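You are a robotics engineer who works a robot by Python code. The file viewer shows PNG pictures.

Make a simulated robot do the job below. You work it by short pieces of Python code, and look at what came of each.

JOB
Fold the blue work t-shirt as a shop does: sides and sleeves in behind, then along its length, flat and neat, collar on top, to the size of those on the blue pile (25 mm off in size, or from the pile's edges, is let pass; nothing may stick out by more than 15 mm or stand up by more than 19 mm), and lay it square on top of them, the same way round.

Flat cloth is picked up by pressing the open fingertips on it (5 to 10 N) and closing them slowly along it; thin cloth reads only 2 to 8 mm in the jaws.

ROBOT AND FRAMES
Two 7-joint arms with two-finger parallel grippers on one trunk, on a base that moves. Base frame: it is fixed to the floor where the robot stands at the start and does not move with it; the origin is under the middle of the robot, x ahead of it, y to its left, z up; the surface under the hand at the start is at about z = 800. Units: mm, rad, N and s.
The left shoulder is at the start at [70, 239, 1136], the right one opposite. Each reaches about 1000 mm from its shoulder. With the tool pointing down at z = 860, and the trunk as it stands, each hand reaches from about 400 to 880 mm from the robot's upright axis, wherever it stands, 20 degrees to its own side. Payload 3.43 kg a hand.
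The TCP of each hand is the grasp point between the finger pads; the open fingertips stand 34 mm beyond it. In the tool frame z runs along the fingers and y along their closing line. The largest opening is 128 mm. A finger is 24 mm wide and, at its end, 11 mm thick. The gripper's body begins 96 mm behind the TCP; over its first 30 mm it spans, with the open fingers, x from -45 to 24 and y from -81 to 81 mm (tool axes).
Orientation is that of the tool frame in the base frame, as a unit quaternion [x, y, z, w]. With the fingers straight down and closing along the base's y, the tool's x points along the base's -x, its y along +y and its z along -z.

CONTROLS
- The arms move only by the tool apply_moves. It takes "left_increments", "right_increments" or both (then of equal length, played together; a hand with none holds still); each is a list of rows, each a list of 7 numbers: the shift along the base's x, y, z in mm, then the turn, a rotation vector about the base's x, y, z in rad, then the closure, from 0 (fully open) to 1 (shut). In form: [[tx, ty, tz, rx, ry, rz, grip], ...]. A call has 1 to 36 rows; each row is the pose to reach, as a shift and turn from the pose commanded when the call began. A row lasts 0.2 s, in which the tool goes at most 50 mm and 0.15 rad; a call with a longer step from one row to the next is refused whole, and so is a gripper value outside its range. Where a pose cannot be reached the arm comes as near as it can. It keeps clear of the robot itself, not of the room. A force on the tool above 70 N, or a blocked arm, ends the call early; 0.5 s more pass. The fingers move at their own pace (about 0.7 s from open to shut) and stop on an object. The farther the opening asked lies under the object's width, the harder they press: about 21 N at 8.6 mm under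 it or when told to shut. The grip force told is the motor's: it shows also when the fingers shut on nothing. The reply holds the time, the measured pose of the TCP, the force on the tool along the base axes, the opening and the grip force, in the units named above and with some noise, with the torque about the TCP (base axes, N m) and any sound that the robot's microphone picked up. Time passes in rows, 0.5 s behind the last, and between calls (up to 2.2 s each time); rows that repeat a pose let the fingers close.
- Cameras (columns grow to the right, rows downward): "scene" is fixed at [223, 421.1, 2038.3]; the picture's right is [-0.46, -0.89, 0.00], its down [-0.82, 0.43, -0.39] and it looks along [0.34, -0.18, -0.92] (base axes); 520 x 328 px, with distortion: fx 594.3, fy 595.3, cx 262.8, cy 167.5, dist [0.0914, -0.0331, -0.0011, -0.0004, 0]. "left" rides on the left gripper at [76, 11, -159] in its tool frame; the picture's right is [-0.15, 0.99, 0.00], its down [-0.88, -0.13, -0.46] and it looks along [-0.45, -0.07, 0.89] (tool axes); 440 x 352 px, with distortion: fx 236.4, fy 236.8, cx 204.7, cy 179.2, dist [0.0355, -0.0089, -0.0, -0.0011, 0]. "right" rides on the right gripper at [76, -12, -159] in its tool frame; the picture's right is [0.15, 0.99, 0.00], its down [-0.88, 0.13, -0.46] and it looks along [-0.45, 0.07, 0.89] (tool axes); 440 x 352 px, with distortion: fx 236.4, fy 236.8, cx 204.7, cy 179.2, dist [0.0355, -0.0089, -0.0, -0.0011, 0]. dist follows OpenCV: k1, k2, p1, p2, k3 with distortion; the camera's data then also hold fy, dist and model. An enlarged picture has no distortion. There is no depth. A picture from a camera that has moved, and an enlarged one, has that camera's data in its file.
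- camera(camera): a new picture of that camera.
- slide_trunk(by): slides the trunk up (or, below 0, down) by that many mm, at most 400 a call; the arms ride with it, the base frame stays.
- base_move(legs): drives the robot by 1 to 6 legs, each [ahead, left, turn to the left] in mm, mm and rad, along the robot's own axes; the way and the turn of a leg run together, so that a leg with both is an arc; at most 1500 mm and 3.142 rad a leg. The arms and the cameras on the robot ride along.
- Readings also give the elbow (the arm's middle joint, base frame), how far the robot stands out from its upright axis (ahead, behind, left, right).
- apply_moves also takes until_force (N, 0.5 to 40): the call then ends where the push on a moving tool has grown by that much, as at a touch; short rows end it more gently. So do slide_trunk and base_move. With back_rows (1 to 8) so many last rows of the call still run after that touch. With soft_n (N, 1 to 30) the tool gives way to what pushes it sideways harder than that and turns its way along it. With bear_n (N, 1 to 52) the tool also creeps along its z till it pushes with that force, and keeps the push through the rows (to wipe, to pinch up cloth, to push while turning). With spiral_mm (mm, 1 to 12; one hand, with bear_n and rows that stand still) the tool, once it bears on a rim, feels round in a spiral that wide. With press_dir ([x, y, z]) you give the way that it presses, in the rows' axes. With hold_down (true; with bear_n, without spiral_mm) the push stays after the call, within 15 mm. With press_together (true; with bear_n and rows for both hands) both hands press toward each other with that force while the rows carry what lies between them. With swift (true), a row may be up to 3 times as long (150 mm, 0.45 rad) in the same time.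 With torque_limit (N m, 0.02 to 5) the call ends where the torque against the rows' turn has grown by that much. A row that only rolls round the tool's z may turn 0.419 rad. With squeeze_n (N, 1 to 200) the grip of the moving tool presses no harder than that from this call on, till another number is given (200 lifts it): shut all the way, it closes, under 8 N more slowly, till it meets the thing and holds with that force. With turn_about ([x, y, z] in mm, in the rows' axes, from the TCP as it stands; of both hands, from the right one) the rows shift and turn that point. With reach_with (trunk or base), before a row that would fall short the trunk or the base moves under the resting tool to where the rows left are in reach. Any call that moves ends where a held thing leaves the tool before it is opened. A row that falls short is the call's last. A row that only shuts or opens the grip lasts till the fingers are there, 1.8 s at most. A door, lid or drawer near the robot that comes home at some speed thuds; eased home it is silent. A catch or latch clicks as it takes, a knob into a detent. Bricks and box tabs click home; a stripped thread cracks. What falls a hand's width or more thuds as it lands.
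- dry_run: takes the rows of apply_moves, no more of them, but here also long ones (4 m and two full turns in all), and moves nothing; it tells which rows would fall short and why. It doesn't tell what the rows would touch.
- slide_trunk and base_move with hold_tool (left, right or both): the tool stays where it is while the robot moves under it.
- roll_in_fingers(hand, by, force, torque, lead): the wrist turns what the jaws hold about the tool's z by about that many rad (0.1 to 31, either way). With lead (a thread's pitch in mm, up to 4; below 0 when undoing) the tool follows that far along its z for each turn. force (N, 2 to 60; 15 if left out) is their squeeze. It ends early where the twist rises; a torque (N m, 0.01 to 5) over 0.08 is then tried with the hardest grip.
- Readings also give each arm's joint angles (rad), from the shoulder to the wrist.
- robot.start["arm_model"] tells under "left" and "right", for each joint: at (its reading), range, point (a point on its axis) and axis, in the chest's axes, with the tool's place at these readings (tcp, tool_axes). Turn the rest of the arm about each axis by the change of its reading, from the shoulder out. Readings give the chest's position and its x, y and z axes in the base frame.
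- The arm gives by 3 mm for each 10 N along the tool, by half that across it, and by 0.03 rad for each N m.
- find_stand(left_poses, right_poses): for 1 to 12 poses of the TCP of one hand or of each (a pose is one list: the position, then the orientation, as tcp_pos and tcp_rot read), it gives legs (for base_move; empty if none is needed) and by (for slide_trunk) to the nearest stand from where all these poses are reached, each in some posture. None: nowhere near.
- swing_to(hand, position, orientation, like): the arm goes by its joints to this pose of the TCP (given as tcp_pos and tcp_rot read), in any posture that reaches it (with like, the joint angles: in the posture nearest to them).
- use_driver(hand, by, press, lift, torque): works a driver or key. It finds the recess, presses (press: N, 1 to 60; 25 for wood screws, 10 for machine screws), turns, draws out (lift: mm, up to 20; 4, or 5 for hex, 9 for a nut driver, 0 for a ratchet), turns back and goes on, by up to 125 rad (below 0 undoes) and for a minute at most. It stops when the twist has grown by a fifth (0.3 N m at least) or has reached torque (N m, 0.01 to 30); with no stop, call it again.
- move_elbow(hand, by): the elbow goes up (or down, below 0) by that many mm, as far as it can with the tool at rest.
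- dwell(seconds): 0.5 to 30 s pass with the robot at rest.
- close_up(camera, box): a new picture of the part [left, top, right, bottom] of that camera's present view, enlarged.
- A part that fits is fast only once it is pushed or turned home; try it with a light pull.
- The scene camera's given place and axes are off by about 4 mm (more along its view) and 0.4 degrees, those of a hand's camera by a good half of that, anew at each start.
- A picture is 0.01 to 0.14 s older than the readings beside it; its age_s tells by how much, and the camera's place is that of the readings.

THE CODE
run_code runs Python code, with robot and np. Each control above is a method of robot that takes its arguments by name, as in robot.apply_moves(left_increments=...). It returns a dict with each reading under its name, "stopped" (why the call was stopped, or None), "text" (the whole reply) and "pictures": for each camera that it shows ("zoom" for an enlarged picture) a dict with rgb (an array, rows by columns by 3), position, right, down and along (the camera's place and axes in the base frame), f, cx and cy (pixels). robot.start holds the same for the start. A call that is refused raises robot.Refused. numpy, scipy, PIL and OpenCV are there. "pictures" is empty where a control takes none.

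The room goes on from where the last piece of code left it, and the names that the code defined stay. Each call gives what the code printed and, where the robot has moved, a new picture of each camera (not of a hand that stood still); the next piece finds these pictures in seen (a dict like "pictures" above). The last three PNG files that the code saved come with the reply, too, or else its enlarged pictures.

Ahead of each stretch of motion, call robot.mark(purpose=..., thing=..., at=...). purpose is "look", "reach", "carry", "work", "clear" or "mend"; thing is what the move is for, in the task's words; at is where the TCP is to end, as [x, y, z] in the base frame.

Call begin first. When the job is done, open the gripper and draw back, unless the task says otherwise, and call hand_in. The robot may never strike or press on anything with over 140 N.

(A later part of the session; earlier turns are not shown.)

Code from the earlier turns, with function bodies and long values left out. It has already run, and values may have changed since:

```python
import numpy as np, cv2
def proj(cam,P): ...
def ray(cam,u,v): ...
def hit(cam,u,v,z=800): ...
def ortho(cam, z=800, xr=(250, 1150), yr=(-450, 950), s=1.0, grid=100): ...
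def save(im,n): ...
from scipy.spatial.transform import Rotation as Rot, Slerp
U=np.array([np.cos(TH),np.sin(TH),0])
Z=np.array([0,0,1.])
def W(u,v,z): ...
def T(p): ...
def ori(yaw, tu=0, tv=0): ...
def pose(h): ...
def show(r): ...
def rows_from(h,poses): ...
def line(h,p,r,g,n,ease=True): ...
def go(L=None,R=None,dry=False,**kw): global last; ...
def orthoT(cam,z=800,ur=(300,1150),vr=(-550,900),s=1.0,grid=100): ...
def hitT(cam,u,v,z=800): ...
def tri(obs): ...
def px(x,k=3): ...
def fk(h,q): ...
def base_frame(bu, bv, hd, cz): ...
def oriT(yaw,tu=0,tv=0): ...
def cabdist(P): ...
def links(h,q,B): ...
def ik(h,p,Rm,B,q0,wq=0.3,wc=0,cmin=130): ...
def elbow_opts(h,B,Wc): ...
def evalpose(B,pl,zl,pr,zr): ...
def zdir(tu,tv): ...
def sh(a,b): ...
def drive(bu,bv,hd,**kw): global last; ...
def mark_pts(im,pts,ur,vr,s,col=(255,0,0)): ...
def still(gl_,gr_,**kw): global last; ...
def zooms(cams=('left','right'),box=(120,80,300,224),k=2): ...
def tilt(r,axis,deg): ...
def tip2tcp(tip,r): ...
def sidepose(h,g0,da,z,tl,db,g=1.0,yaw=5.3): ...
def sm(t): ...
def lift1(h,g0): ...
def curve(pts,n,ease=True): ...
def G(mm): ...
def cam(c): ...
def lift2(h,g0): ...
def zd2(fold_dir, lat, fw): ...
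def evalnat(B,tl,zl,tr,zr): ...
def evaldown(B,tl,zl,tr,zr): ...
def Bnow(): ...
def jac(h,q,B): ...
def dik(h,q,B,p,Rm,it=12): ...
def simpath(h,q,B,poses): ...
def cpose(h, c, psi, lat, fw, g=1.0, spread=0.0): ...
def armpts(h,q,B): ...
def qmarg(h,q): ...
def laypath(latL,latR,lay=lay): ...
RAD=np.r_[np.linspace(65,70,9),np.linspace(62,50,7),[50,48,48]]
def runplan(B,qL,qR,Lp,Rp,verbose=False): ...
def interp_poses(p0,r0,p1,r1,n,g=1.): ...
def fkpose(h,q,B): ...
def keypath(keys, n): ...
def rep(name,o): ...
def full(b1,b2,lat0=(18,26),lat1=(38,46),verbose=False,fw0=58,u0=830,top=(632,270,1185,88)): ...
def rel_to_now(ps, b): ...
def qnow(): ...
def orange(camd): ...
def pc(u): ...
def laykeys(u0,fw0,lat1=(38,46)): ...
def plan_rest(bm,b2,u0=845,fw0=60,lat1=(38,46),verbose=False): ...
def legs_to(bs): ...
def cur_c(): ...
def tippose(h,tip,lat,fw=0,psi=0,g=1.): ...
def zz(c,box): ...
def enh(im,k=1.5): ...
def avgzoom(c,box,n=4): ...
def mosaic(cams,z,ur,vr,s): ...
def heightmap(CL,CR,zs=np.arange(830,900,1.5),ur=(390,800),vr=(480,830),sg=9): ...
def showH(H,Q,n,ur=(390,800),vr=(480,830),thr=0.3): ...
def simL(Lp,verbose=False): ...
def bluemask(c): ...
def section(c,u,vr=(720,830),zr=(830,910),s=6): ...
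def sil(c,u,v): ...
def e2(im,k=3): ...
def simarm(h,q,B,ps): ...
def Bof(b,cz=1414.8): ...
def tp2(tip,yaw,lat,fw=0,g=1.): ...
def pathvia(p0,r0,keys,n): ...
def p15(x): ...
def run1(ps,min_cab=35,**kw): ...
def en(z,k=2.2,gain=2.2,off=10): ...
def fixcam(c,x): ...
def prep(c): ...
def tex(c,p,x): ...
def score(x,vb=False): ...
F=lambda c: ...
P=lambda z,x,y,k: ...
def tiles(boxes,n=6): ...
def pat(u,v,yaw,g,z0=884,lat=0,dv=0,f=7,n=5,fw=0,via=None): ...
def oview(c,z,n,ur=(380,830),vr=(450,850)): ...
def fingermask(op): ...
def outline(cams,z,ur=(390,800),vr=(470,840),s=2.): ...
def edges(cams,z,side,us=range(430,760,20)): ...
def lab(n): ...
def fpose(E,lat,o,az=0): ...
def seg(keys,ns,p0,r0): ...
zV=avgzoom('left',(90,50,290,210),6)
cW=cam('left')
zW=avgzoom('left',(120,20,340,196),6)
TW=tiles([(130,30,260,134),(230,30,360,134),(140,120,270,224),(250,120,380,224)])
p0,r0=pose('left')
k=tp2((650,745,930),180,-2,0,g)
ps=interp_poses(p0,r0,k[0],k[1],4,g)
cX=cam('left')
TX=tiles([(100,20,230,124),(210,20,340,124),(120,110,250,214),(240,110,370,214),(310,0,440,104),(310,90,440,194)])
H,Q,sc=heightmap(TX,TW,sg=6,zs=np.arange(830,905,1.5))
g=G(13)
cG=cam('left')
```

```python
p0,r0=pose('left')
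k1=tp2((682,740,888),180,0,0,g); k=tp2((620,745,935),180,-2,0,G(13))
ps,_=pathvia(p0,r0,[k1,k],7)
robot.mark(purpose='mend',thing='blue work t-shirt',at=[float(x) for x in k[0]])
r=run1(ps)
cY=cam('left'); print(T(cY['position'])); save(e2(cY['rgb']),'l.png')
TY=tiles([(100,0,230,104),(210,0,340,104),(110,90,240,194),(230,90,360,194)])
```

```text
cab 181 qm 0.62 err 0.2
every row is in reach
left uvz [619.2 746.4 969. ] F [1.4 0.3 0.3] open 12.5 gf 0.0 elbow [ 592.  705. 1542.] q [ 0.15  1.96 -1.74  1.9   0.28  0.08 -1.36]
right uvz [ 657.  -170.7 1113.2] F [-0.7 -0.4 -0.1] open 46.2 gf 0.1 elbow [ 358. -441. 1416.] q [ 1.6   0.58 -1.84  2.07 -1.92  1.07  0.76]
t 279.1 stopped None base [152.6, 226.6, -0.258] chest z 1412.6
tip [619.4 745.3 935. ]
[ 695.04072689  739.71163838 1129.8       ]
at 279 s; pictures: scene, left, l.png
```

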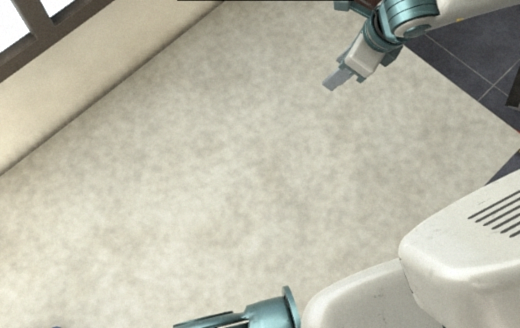

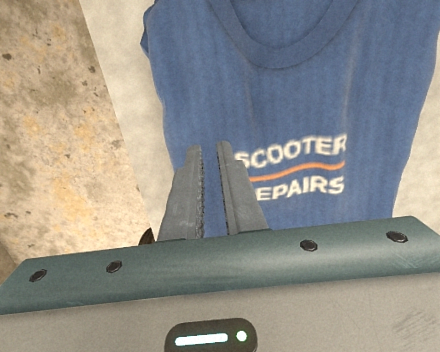

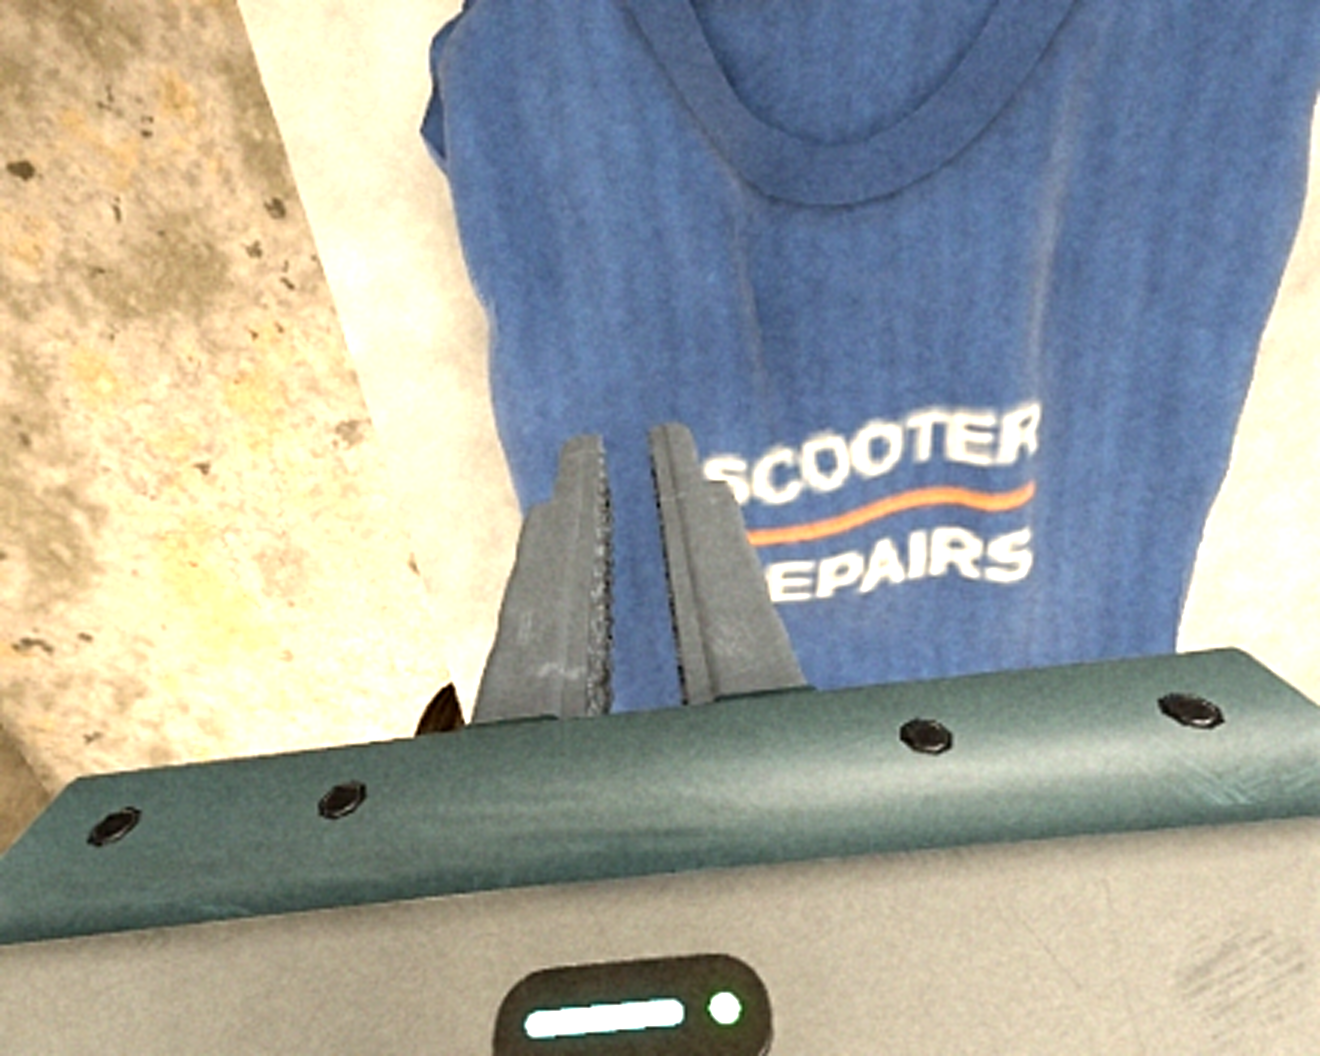

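```python
p0,r0=pose('left')
k=tp2((630,785,930),180,-8,0,G(13))
ps=interp_poses(p0,r0,k[0],k[1],4,g)
robot.mark(purpose='look',thing='blue work t-shirt',at=[float(x) for x in k[0]])
r=run1(ps)
cZ=cam('left'); print(T(cZ['position'])); save(e2(cZ['rgb']),'l.png')
TZ=tiles([(140,0,270,104),(250,0,380,104),(150,90,280,194),(260,90,390,194)])
H,Q,sc=heightmap(TY,TZ,sg=6,zs=np.arange(830,905,1.5)); showH(H,Q,'h.png',thr=0.35)
oview(cZ,860,'o.png')
```

```text
cab 176 qm 0.62 err 0.0
every row is in reach
left uvz [630.  789.8 964. ] F [1.6 1.3 0.9] open 12.5 gf 0.0 elbow [ 590.  713. 1520.] q [ 0.2   1.91 -1.83  1.66  0.28  0.38 -1.38]
right uvz [ 656.9 -170.5 1113.4] F [-0.7 -0.4  0.1] open 46.2 gf 0.1 elbow [ 358. -441. 1416.] q [ 1.6   0.59 -1.84  2.07 -1.92  1.07  0.76]
t 280.4 stopped None base [152.6, 226.6, -0.258] chest z 1412.6
tip [630.  785.  930.3]
[ 707.27583923  800.5947397  1123.8       ]
at 280 s; pictures: scene, left, l.png, h.png, o.png
```

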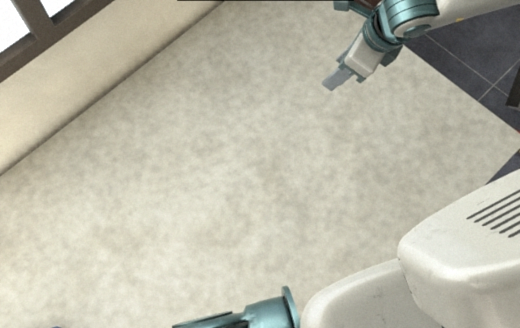

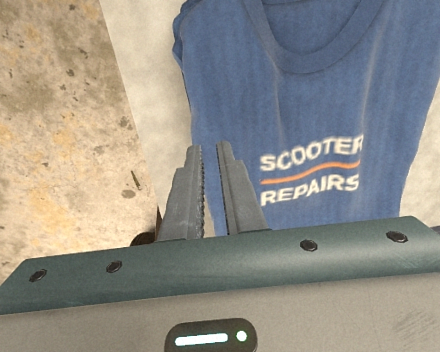

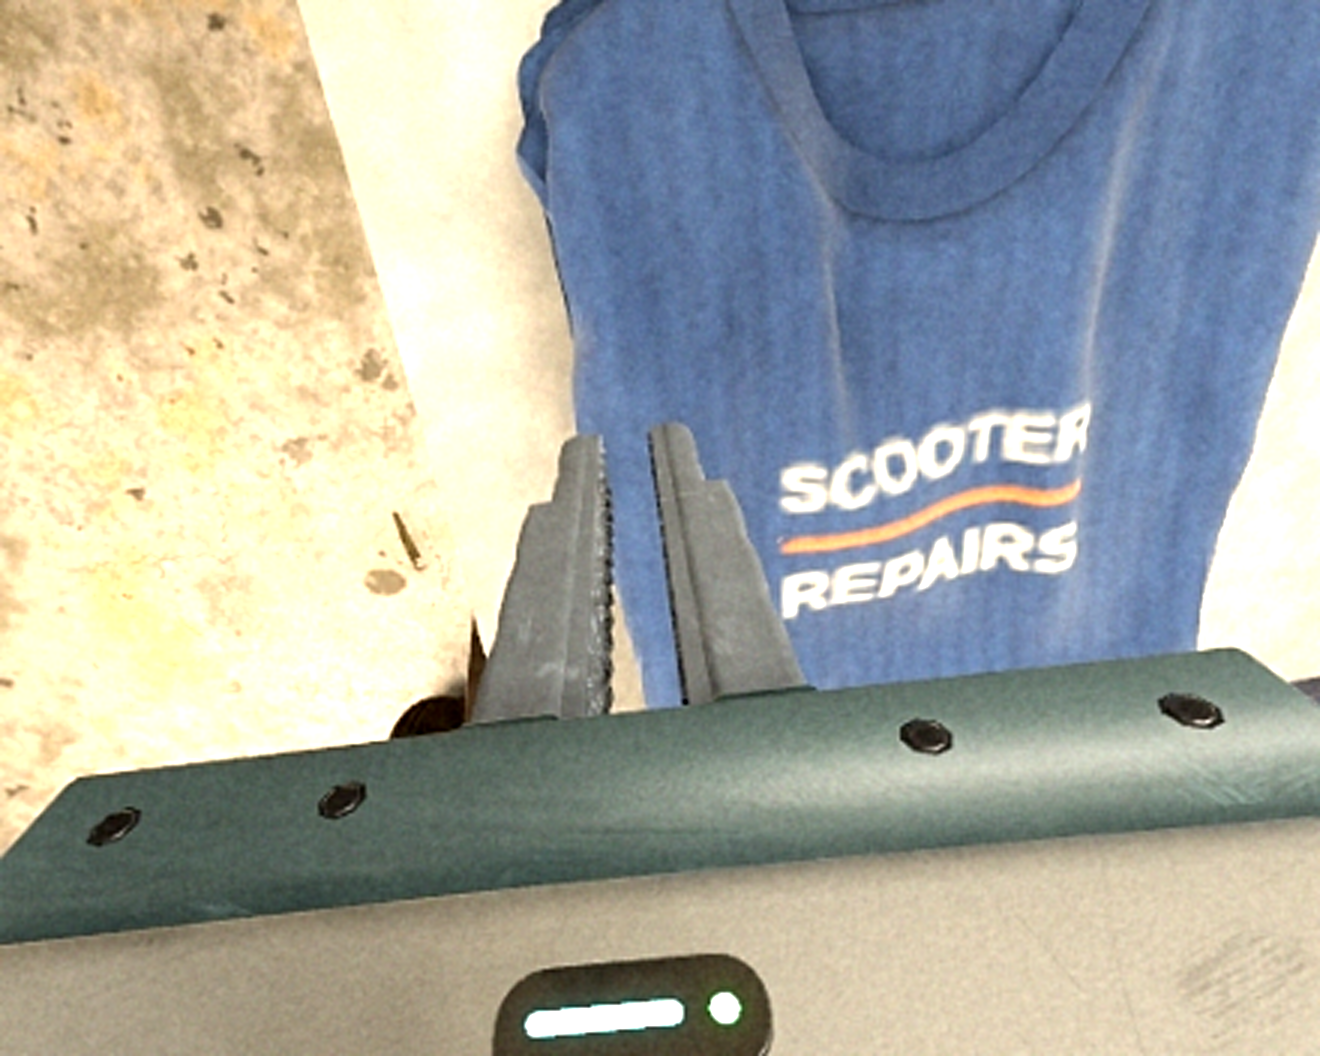

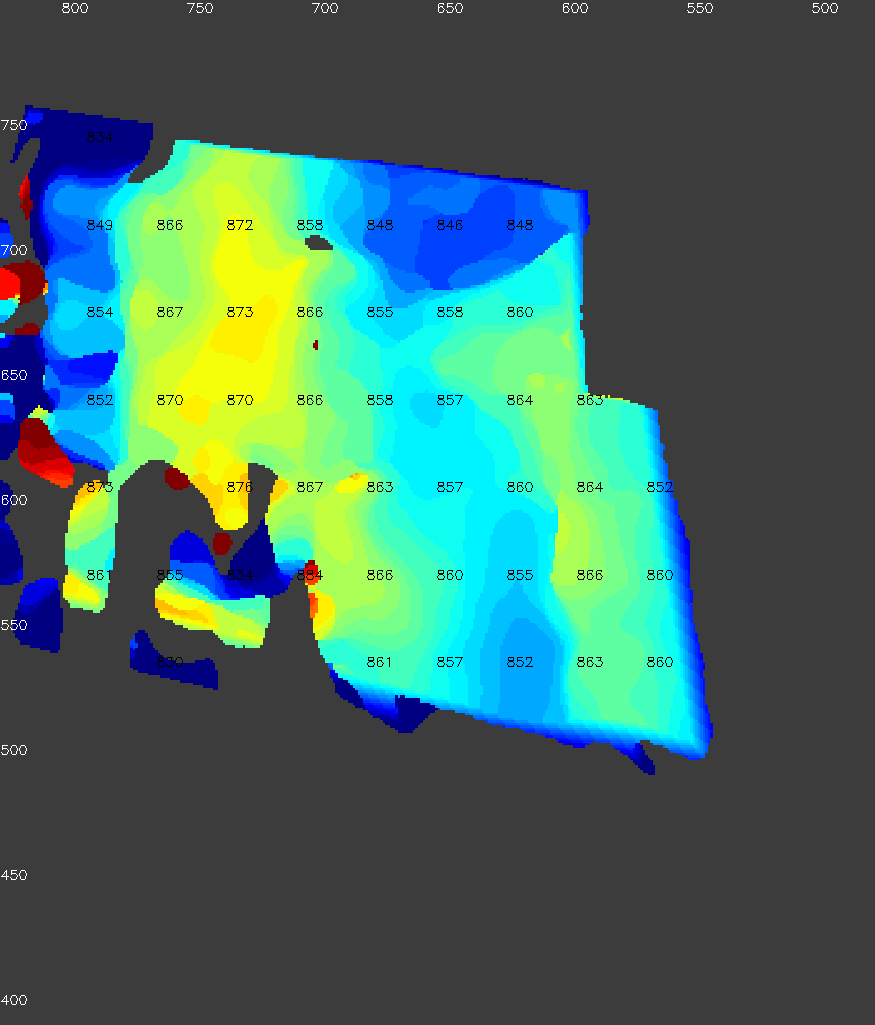

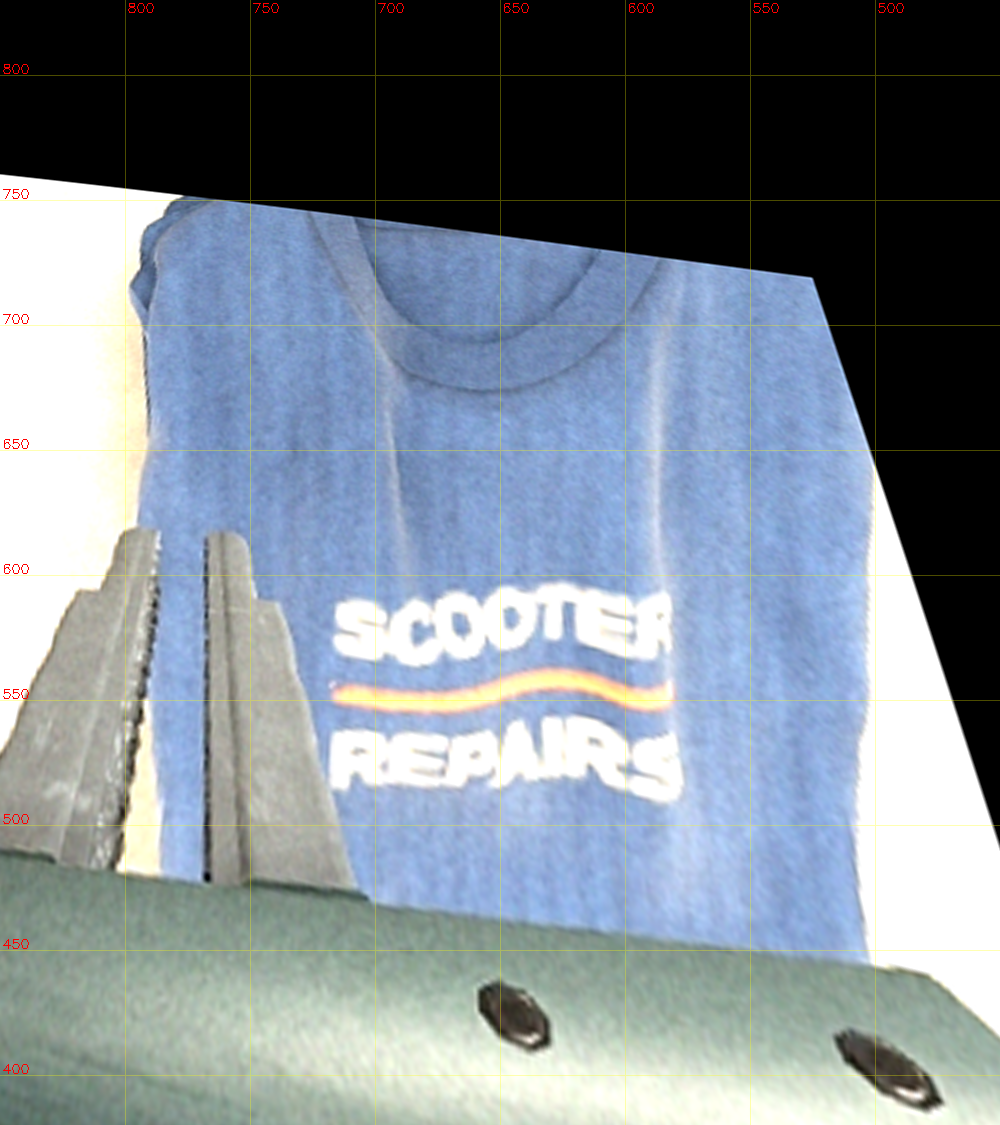

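```python
p0,r0=pose('left')
for lat,fw in [(0,-8),(0,-12),(-6,-10),(6,-10)]:
    k=tp2((497,768,888),180,lat,fw,g); k2=tp2((497,770,846),180,lat,fw,g)
    ps=interp_poses(p0,r0,k[0],k[1],6,g)+interp_poses(k[0],k[1],k2[0],k2[1],3,g)
    o,q=simarm('left',qnow()[0],Bnow(),ps); print(lat,fw,'cab %.0f qm %.2f err %.1f'%(o[:,0].min(),o[:,1].min(),o[:,2].max()),np.round(q,2))
for lat,az in [(55,-20),(55,0),(55,20),(55,30),(50,0),(50,20)]:
    m=tp2((640,600,930),180,20,-8,g)
    a=fpose((692,480,880),lat,60,az); b=fpose((692,492,852),lat,60,az); c=fpose((692,555,854),lat,60,az)
    ps,_=pathvia(p0,r0,[m,a],16); ps+=interp_poses(a[0],a[1],b[0],b[1],2)+interp_poses(b[0],b[1],c[0],c[1],4)
    o,q=simarm('left',qnow()[0],Bnow(),ps); print(lat,az,'cab %.0f qm %.2f err %.1f'%(o[:,0].min(),o[:,1].min(),o[:,2].max()),np.round(q,2),T(a[1].apply([0,0,1])).round(2),end=' ')
    go(ps,dry=True)
```

```text
0 -8 cab 161 qm 0.18 err 0.0 [ 0.67  1.78 -2.38  1.79  0.34 -0.   -1.52]
0 -12 cab 176 qm 0.57 err 0.0 [ 0.22  1.72 -2.    1.76  0.29  0.05 -1.39]
-6 -10 cab 170 qm 0.30 err 0.2 [ 0.48  1.73 -2.27  1.69  0.46  0.21 -1.59]
6 -10 cab 176 qm 0.51 err 0.0 [ 0.31  1.73 -2.05  1.85  0.23 -0.15 -1.33]
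55 -20 cab 180 qm 0.03 err 298.4 [-1.12  1.95 -0.14  2.3   0.96 -1.72 -1.14] [ 0.28  0.77 -0.57] every row is in reach
55 0 cab 180 qm 0.03 err 180.8 [-1.12  2.54 -0.29  2.25  1.21 -0.78 -1.18] [-0.    0.82 -0.57] every row is in reach
55 20 cab 180 qm 0.03 err 244.3 [-1.12  2.03  0.02  1.99  1.37 -1.35 -1.14] [-0.28  0.77 -0.57] every row is in reach
55 30 cab 180 qm 0.03 err 243.0 [-1.12  2.14 -0.09  1.89  1.55 -1.18 -1.1 ] [-0.41  0.71 -0.57] every row is in reach
50 0 cab 179 qm 0.03 err 174.9 [-1.12  2.08 -0.14  2.2   1.03 -1.19 -1.24] [ 0.    0.77 -0.64] every row is in reach
50 20 cab 180 qm 0.03 err 200.5 [-1.12  2.18 -0.12  1.98  1.42 -1.16 -1.04] [-0.26  0.72 -0.64] every row is in reach
at 280 s; pictures: scene
```

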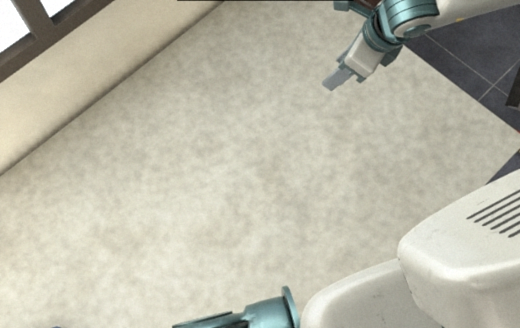

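```python
r=pat(495,766,180,g,888,0,2,n=6,fw=-10,f=8)
cG=cam('left'); save(e2(cG['rgb']),'l.png')
A,P_,_=armpts('left',qnow()[0],Bnow()); print((cabdist(A)-RAD).min())
```

```text
every row is in reach
cab 171 qm 0.52 err 0.0
every row is in reach
left uvz [501.  766.7 921.3] F [ 1.2  1.4 -0.6] open 12.5 gf 0.1 elbow [ 585.  723. 1489.] q [ 0.3   1.84 -2.06  1.87  0.3   0.03 -1.45]
right uvz [ 656.8 -170.6 1113.4] F [-0.6 -0.3  0.1] open 46.2 gf 0.1 elbow [ 358. -441. 1416.] q [ 1.6   0.58 -1.84  2.07 -1.92  1.07  0.76]
t 282.1 stopped None base [152.6, 226.6, -0.258] chest z 1412.6
tip [494.9 766.7 887.8]
left uvz [500.7 767.  885.8] F [0.4 0.1 5. ] open 13.0 gf 0.6 elbow [ 583.  729. 1455.] q [ 0.5   1.77 -2.24  1.8   0.3   0.01 -1.44]
right uvz [ 657.2 -170.4 1113.2] F [-0.3 -0.5 -0.2] open 46.2 gf 0.1 elbow [ 358. -440. 1416.] q [ 1.6   0.58 -1.84  2.07 -1.92  1.07  0.76]
t 284.8 stopped stopped in row 10 (left hand): the force on the tool changed by as much as was asked; the commanded pose now lies on the row's line, as far along as the tool got base [152.6, 226.6, -0.258] chest z 1412.5
pat tip [494.9 767.1 852.3]
167.51321187643137
at 285 s; pictures: scene, left, l.png
```

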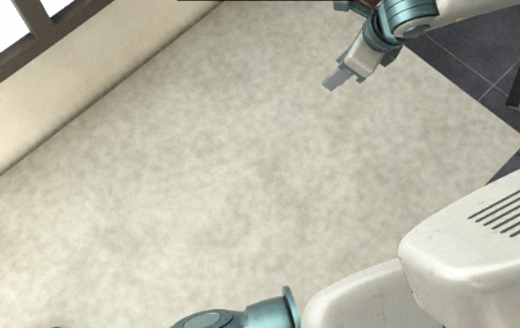

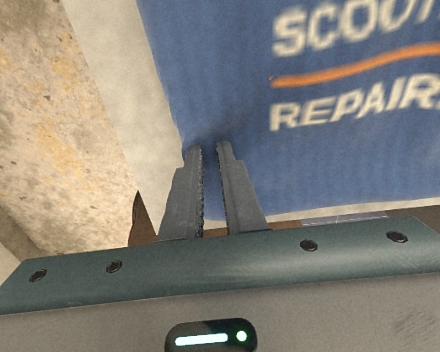

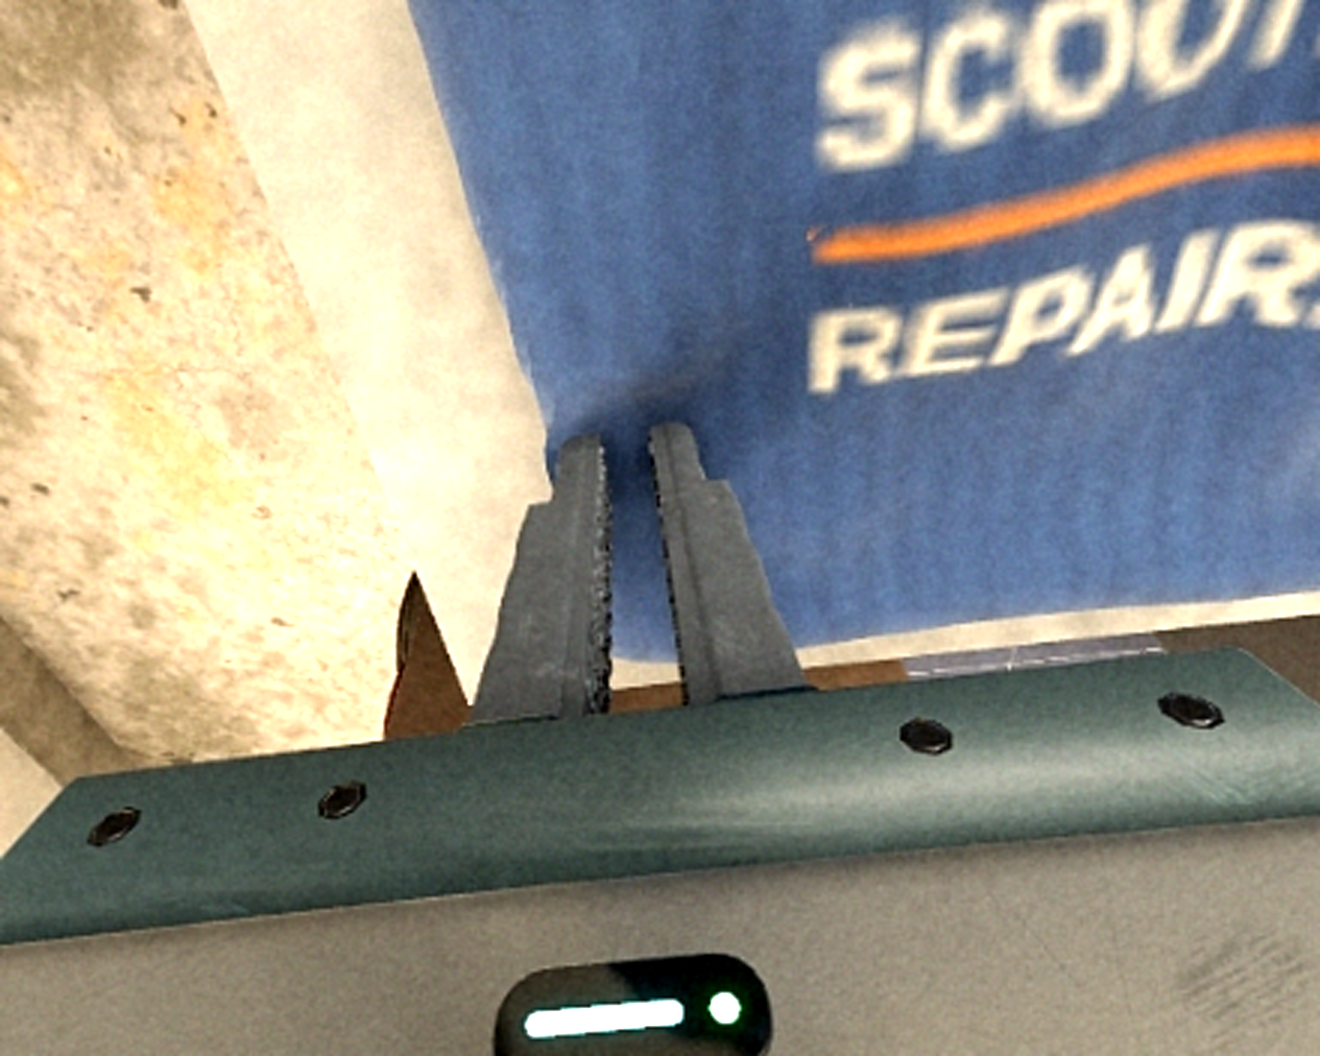

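```python
p0,r0=pose('left')
k1=tp2((495,767,888),180,0,-10,g); k=tp2((505,705,940),180,6,-10,g)
ps,_=pathvia(p0,r0,[k1,k],7)
robot.mark(purpose='mend',thing='blue work t-shirt',at=[float(x) for x in k[0]])
r=run1(ps)
c_1=cam('left'); print(T(c_1['position']))
T1=tiles([(x,y,x+130,y+104) for x in (80,200,310) for y in (40,130)])
p0,r0=pose('left')
k=tp2((540,640,950),180,14,-10,g)
r=run1(interp_poses(p0,r0,k[0],k[1],5,g))
c_2=cam('left'); print(T(c_2['position']))
T2=tiles([(x,y,x+130,y+104) for x in (60,185,310) for y in (50,140)])
H,Q,sc=heightmap(T1,T2,sg=6,zs=np.arange(830,905,1.5)); showH(H,Q,'h.png',thr=0.35)
save(np.vstack([e2(c_1['rgb'],2)[:520],e2(c_2['rgb'],2)[:520]]),'l.png')
```

```text
cab 170 qm 0.33 err 0.0
every row is in reach
left uvz [511.  702.  972.1] F [0.8 0.7 0.4] open 12.5 gf 0.0 elbow [ 606.  697. 1538.] q [ 0.03  1.94 -1.73  2.19  0.34 -0.27 -1.42]
right uvz [ 656.9 -170.5 1113.4] F [-0.8 -0.6 -0.2] open 46.2 gf 0.1 elbow [ 358. -441. 1416.] q [ 1.6   0.58 -1.84  2.07 -1.92  1.07  0.76]
t 286.7 stopped None base [152.6, 226.6, -0.258] chest z 1412.6
tip [505.1 705.7 938.8]
[ 613.89689641  673.02176828 1114.5       ]
cab 190 qm 0.14 err 0.0
every row is in reach
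left uvz [545.8 631.6 982.6] F [ 1.2 -0.1 -1.1] open 12.5 gf 0.1 elbow [ 631.  686. 1524.] q [-0.1   1.91 -1.37  2.37  0.62 -0.67 -1.51]
right uvz [ 657.2 -170.7 1113.2] F [-1.  -0.5  0. ] open 46.2 gf 0.0 elbow [ 358. -441. 1417.] q [ 1.6   0.58 -1.84  2.07 -1.92  1.07  0.76]
t 288.3 stopped None base [152.6, 226.6, -0.258] chest z 1413.6
tip [540.  639.8 950.1]
[ 648.17293972  582.65168    1119.6       ]
at 288 s; pictures: scene, left, h.png, l.png
```

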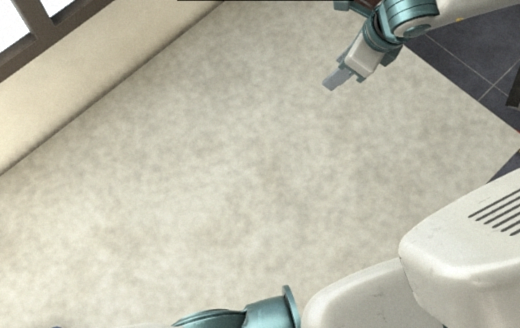

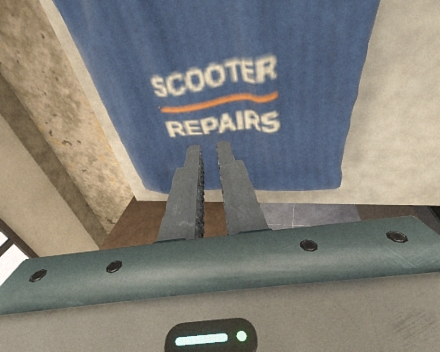

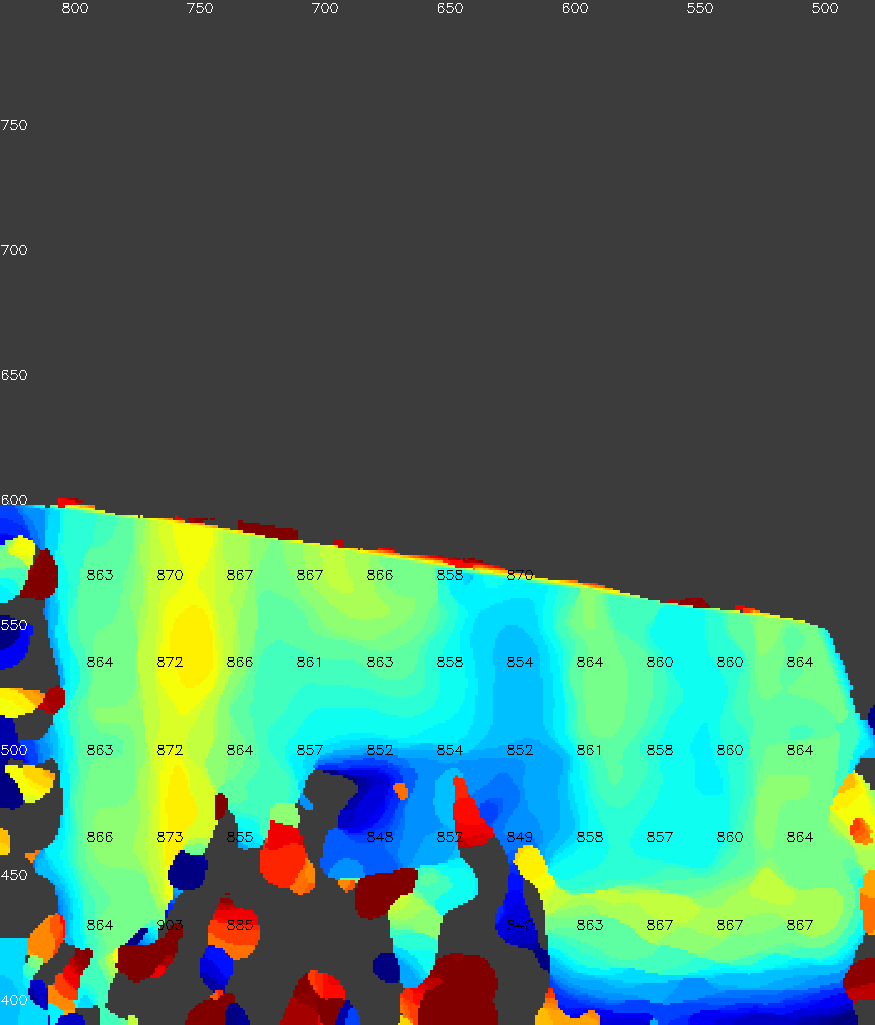

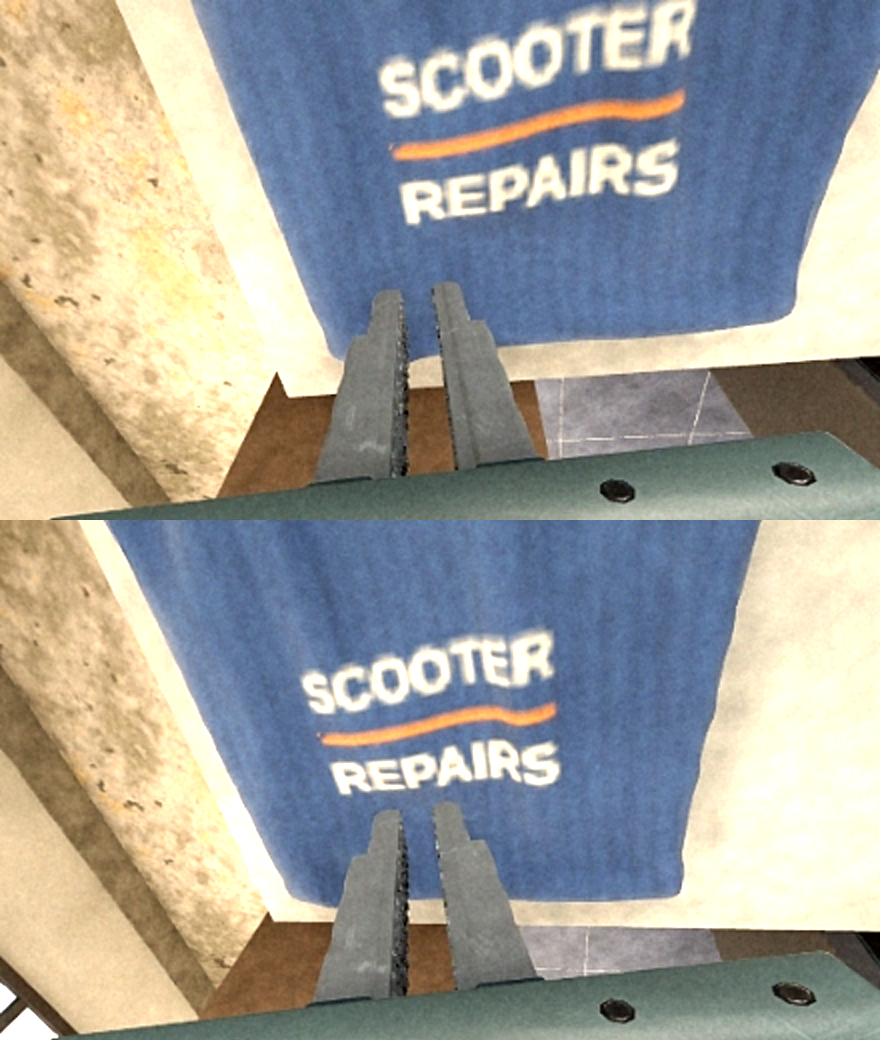

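```python
def fpose2(E,lat,o,az=0,yaw=180):
    r=Rot.from_rotvec(Z*np.radians(az))*Rot.from_rotvec(U*np.radians(lat))*ori(yaw)
    ty=r.apply([0,1,0]); ty=ty if ty[2]>0 else -ty
    return (W(*E)+ty*o/2-34*r.apply([0,0,1]),r,G(o))
pr_,rr_=pose('right'); print(T(rr_.apply([1,0,0])).round(2),T(rr_.apply([0,0,1])).round(2))
for yaw in (180,0):
  for lat,az in [(55,-30),(55,-15),(55,0)]:
    a=fpose2((698,470,880),lat,60,az,yaw); b=fpose2((698,492,856),lat,60,az,yaw); c=fpose2((698,555,854),lat,60,az,yaw)
    m=(W(660,200,1030),Slerp([0,1],Rot.concatenate([rr_,a[1]]))(0.55),a[2])
    ps,tot=pathvia(pr_,rr_,[m,a],24); ps+=interp_poses(a[0],a[1],b[0],b[1],2)+interp_poses(b[0],b[1],c[0],c[1],4)
    o,q=simarm('right',qnow()[1],Bnow(),ps); print(yaw,lat,az,'rot %.2f tot %.1f'%((a[1]*rr_.inv()).magnitude(),tot),'qm %.2f err %.1f'%(o[:,1].min(),o[:,2].max()),np.round(q,2),end=' ')
    go(None,ps,dry=True)
p0,r0=pose('left')
for lat,az in [(55,-30),(55,-15),(55,0),(55,20)]:
    a=fpose2((698,470,880),lat,60,az); b=fpose2((698,492,856),lat,60,az); c=fpose2((698,555,854),lat,60,az)
    m=tp2((660,550,935),180,30,0,a[2])
    ps,tot=pathvia(p0,r0,[m,a],12); ps+=interp_poses(a[0],a[1],b[0],b[1],2)+interp_poses(b[0],b[1],c[0],c[1],4)
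    o,q=simarm('left',qnow()[0],Bnow(),ps); print('L',lat,az,'tot %.1f qm %.2f err %.1f'%(tot,o[:,1].min(),o[:,2].max()),np.round(q,2),end=' ')
    go(ps,dry=True)
```

```text
[0.91 0.25 0.34] [ 0.33  0.09 -0.94]
180 55 -30 rot 1.16 tot 13.3 qm 0.03 err 89.7 [ 0.44 -0.37 -1.69  1.16 -2.67  0.48  1.62] right hand would fall short: row 21, 22, 23, 24, 25, 26, 27, 28, 29, 30 (row 21: the arm would meet the robot's body; short by 21.0 mm and 0.035 rad; no clear posture reaches the last pose from here; it does with the base 0.0 mm ahead and 200.0 to the left; with reach_with the robot looks for a place from which the rows are in reach)
180 55 -15 rot 1.06 tot 13.3 qm 0.03 err 204.7 [ 0.51 -0.37 -1.63  0.92 -2.12  0.63  1.07] right hand would fall short: row 21, 22, 23, 24, 25, 26, 27, 28, 29, 30 (row 21: the arm would meet the robot's body; short by 12.0 mm and 0.017 rad; no clear posture reaches the last pose from here; it does with the base 0.0 mm ahead and 200.0 to the left; with reach_with the robot looks for a place from which the rows are in reach)
180 55 0 rot 1.01 tot 13.3 qm 0.03 err 237.4 [ 0.55 -0.37 -1.53  0.85 -1.95  0.79  0.76] right hand would fall short: row 21, 22, 23, 24, 25, 26, 27, 28, 29, 30 (row 21: the arm would meet the robot's body; short by 24.0 mm and 0.035 rad; no clear posture reaches the last pose from here; it does with the base 0.0 mm ahead and 200.0 to the left; with reach_with the robot looks for a place from which the rows are in reach)
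0 55 -30 rot 2.29 tot 15.3 qm 0.03 err 93.1 [ 0.36 -0.37 -1.57  1.13 -2.6   0.53 -1.75] right hand would fall short: row 15, 16, 17, 18, 19, 20, 21, 22, 23, 24, 25, 26, 27, 28, 29, 30 (row 15: joint 5 at its end (1 is at the shoulder); short by 14.0 mm and 0.052 rad; no clear posture reaches the last pose from here; it does with the base 0.0 mm ahead and 200.0 to the left; with reach_with the robot looks for a place from which the rows are in reach)
0 55 -15 rot 2.52 tot 16.8 qm 0.03 err 195.6 [ 0.47 -0.37 -1.53  0.92 -2.17  0.67 -2.14] right hand would fall short: row 21, 22, 23, 24, 25, 26, 27, 28, 29, 30 (row 21: the arm would meet the robot's body; short by 7.0 mm and 0.035 rad; no clear posture reaches the last pose from here; it does with the base 0.0 mm ahead and 200.0 to the left; with reach_with the robot looks for a place from which the rows are in reach)
0 55 0 rot 2.74 tot 18.3 qm 0.03 err 256.4 [ 0.62 -0.37 -1.66  0.83 -1.83  0.72 -2.33] right hand would fall short: row 21, 22, 23, 24, 25, 26, 27, 28, 29, 30 (row 21: the arm would meet the robot's body; short by 11.0 mm and 0.052 rad; no clear posture reaches the last pose from here; it does with the base 0.0 mm ahead and 200.0 to the left; with reach_with the robot looks for a place from which the rows are in reach)
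L 55 -30 tot 7.6 qm 0.03 err 0.1 [ 1.01  1.07 -2.38  2.15  0.48 -1.82 -1.43] every row is in reach
L 55 -15 tot 6.4 qm 0.03 err 0.2 [ 0.93  1.12 -2.13  2.07  0.69 -1.82 -1.44] every row is in reach
L 55 0 tot 5.9 qm 0.03 err 0.2 [ 0.84  1.15 -1.9   1.97  0.88 -1.82 -1.43] every row is in reach
L 55 20 tot 6.8 qm 0.03 err 0.2 [ 0.72  1.17 -1.63  1.8   1.12 -1.83 -1.4 ] every row is in reach
at 288 s; pictures: scene
```

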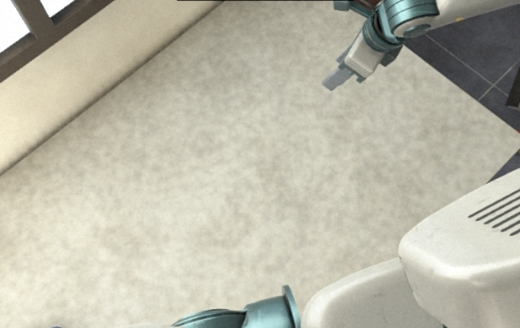

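```python
a=fpose2((698,478,876),52,60,-15)
m=tp2((660,550,940),180,30,0,a[2])
ps,tot=pathvia(p0,r0,[m,a],12)
robot.mark(purpose='mend',thing='blue work t-shirt',at=[float(x) for x in a[0]])
r=run1(ps)
c_3=cam('left'); print(T(c_3['position'])); save(e2(c_3['rgb']),'l.png')
z_3=avgzoom('left',(110,50,310,210),6); save(en(z_3,2.2,1.8,15),'a.png')
def Enow(o=60):
    p,r_=pose('left'); ty=r_.apply([0,1,0]); ty=ty if ty[2]>0 else -ty
    return T(p+34*r_.apply([0,0,1])-ty*o/2).round(1)
print(Enow())
```

```text
cab 197 qm 0.03 err 0.0
every row is in reach
left uvz [697.  469.4 920.3] F [-0.3 -2.3 -1.8] open 60.3 gf 0.1 elbow [ 722.  568. 1240.] q [ 0.76  1.07 -1.77  2.15  0.72 -2.02 -1.5 ]
right uvz [ 657.8 -171.2 1112.9] F [-0.8 -0.1 -0.5] open 46.2 gf 0.0 elbow [ 359. -440. 1417.] q [ 1.6   0.58 -1.84  2.07 -1.92  1.07  0.76]
t 291.3 stopped None base [152.6, 226.6, -0.256] chest z 1413.2
tip [704.  495.3 899.3]
[ 736.5724313   321.80856645 1010.8       ]
[699.3 477.4 875.7]
at 291 s; pictures: scene, left, l.png, a.png
```

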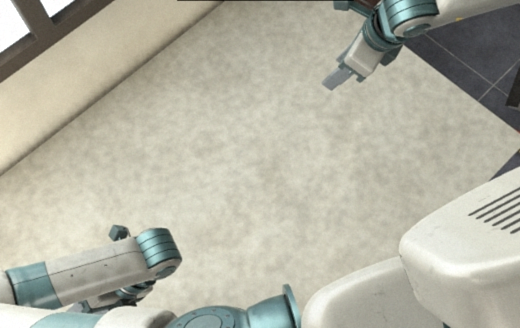

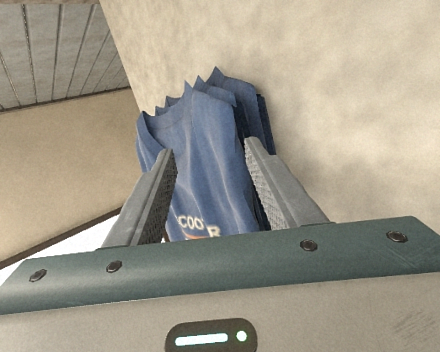

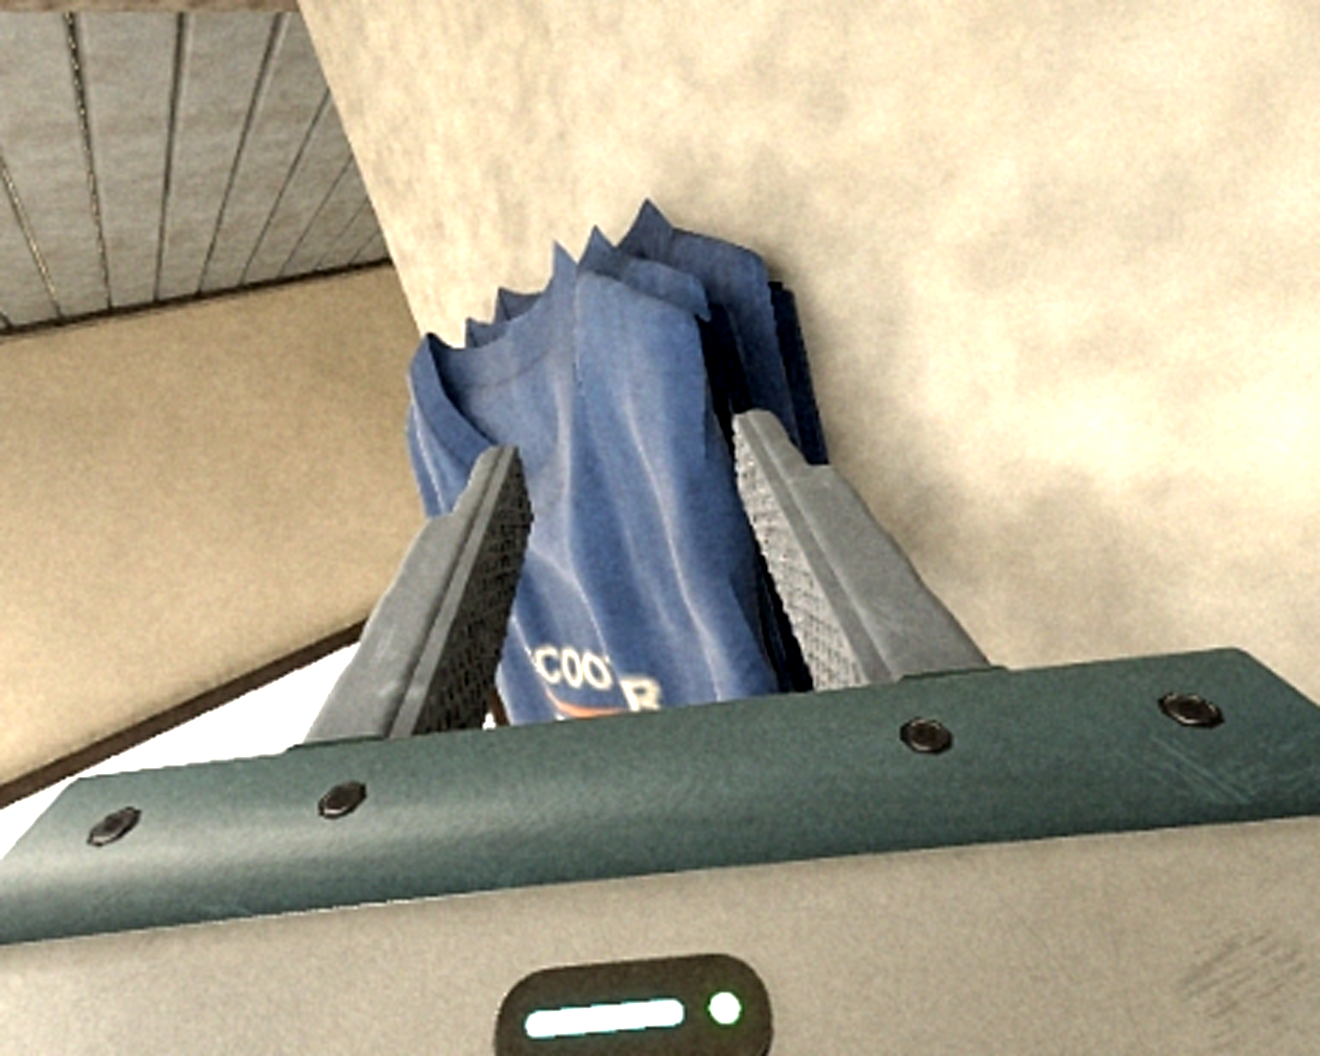

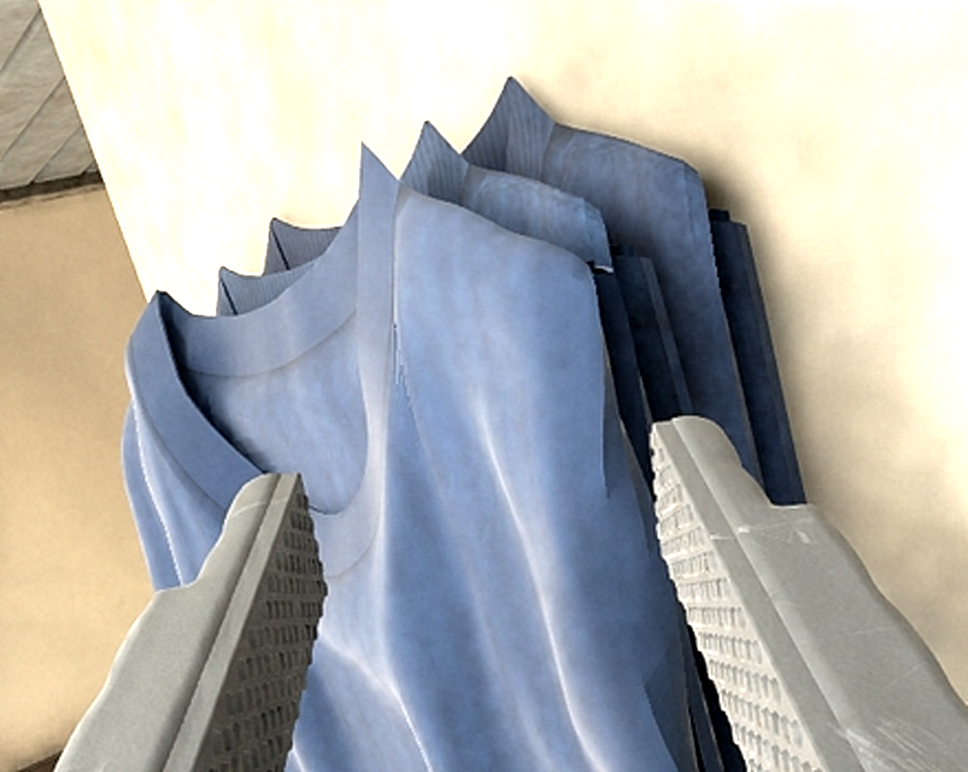

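```python
for pt in [(592,270),(605,350),(630,440),(655,520),(685,620)]:
    d=ray(*P(z_3,*pt,2.2)); o=T(F(z_3)['position']); dd=T(d); print(pt,(o+dd*(504-o[1])/dd[1]).round(1))
p0,r0=pose('left')
ps=seg([fpose2((699,492,856),52,60,-15),fpose2((699,520,854.5),53,60,-15),fpose2((699,552,854.5),55,60,-15)],[3,7,7],p0,r0)
robot.mark(purpose='mend',thing='blue work t-shirt',at=[float(x) for x in ps[-1][0]])
r=run1(ps,until_force=12)
print(Enow())
c_4=cam('left'); save(e2(c_4['rgb']),'l.png')
z_4=avgzoom('left',(130,50,330,210),6); save(en(z_4,2.2,1.8,15),'a.png')
```

```text
(592, 270) [737.6 504.  851.9]
(605, 350) [721.9 504.  854. ]
(630, 440) [702.9 504.  853.8]
(655, 520) [685.2 504.  852.9]
(685, 620) [662.  504.  852.1]
cab 236 qm 0.03 err 0.1
every row is in reach
left uvz [695.7 541.8 899.2] F [ 1.  -2.9 -1.4] open 60.3 gf 0.1 elbow [ 702.  603. 1256.] q [ 0.7   1.16 -1.83  2.08  0.62 -1.9  -1.54]
right uvz [ 657.6 -171.1 1113. ] F [-1.1 -0.3 -0.3] open 46.2 gf 0.1 elbow [ 358. -440. 1417.] q [ 1.6   0.58 -1.84  2.07 -1.92  1.07  0.76]
t 295.6 stopped None base [152.6, 226.6, -0.258] chest z 1413.1
tip [702.7 568.6 879.6]
[698.  552.  855.1]
at 296 s; pictures: scene, left, l.png, a.png
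```

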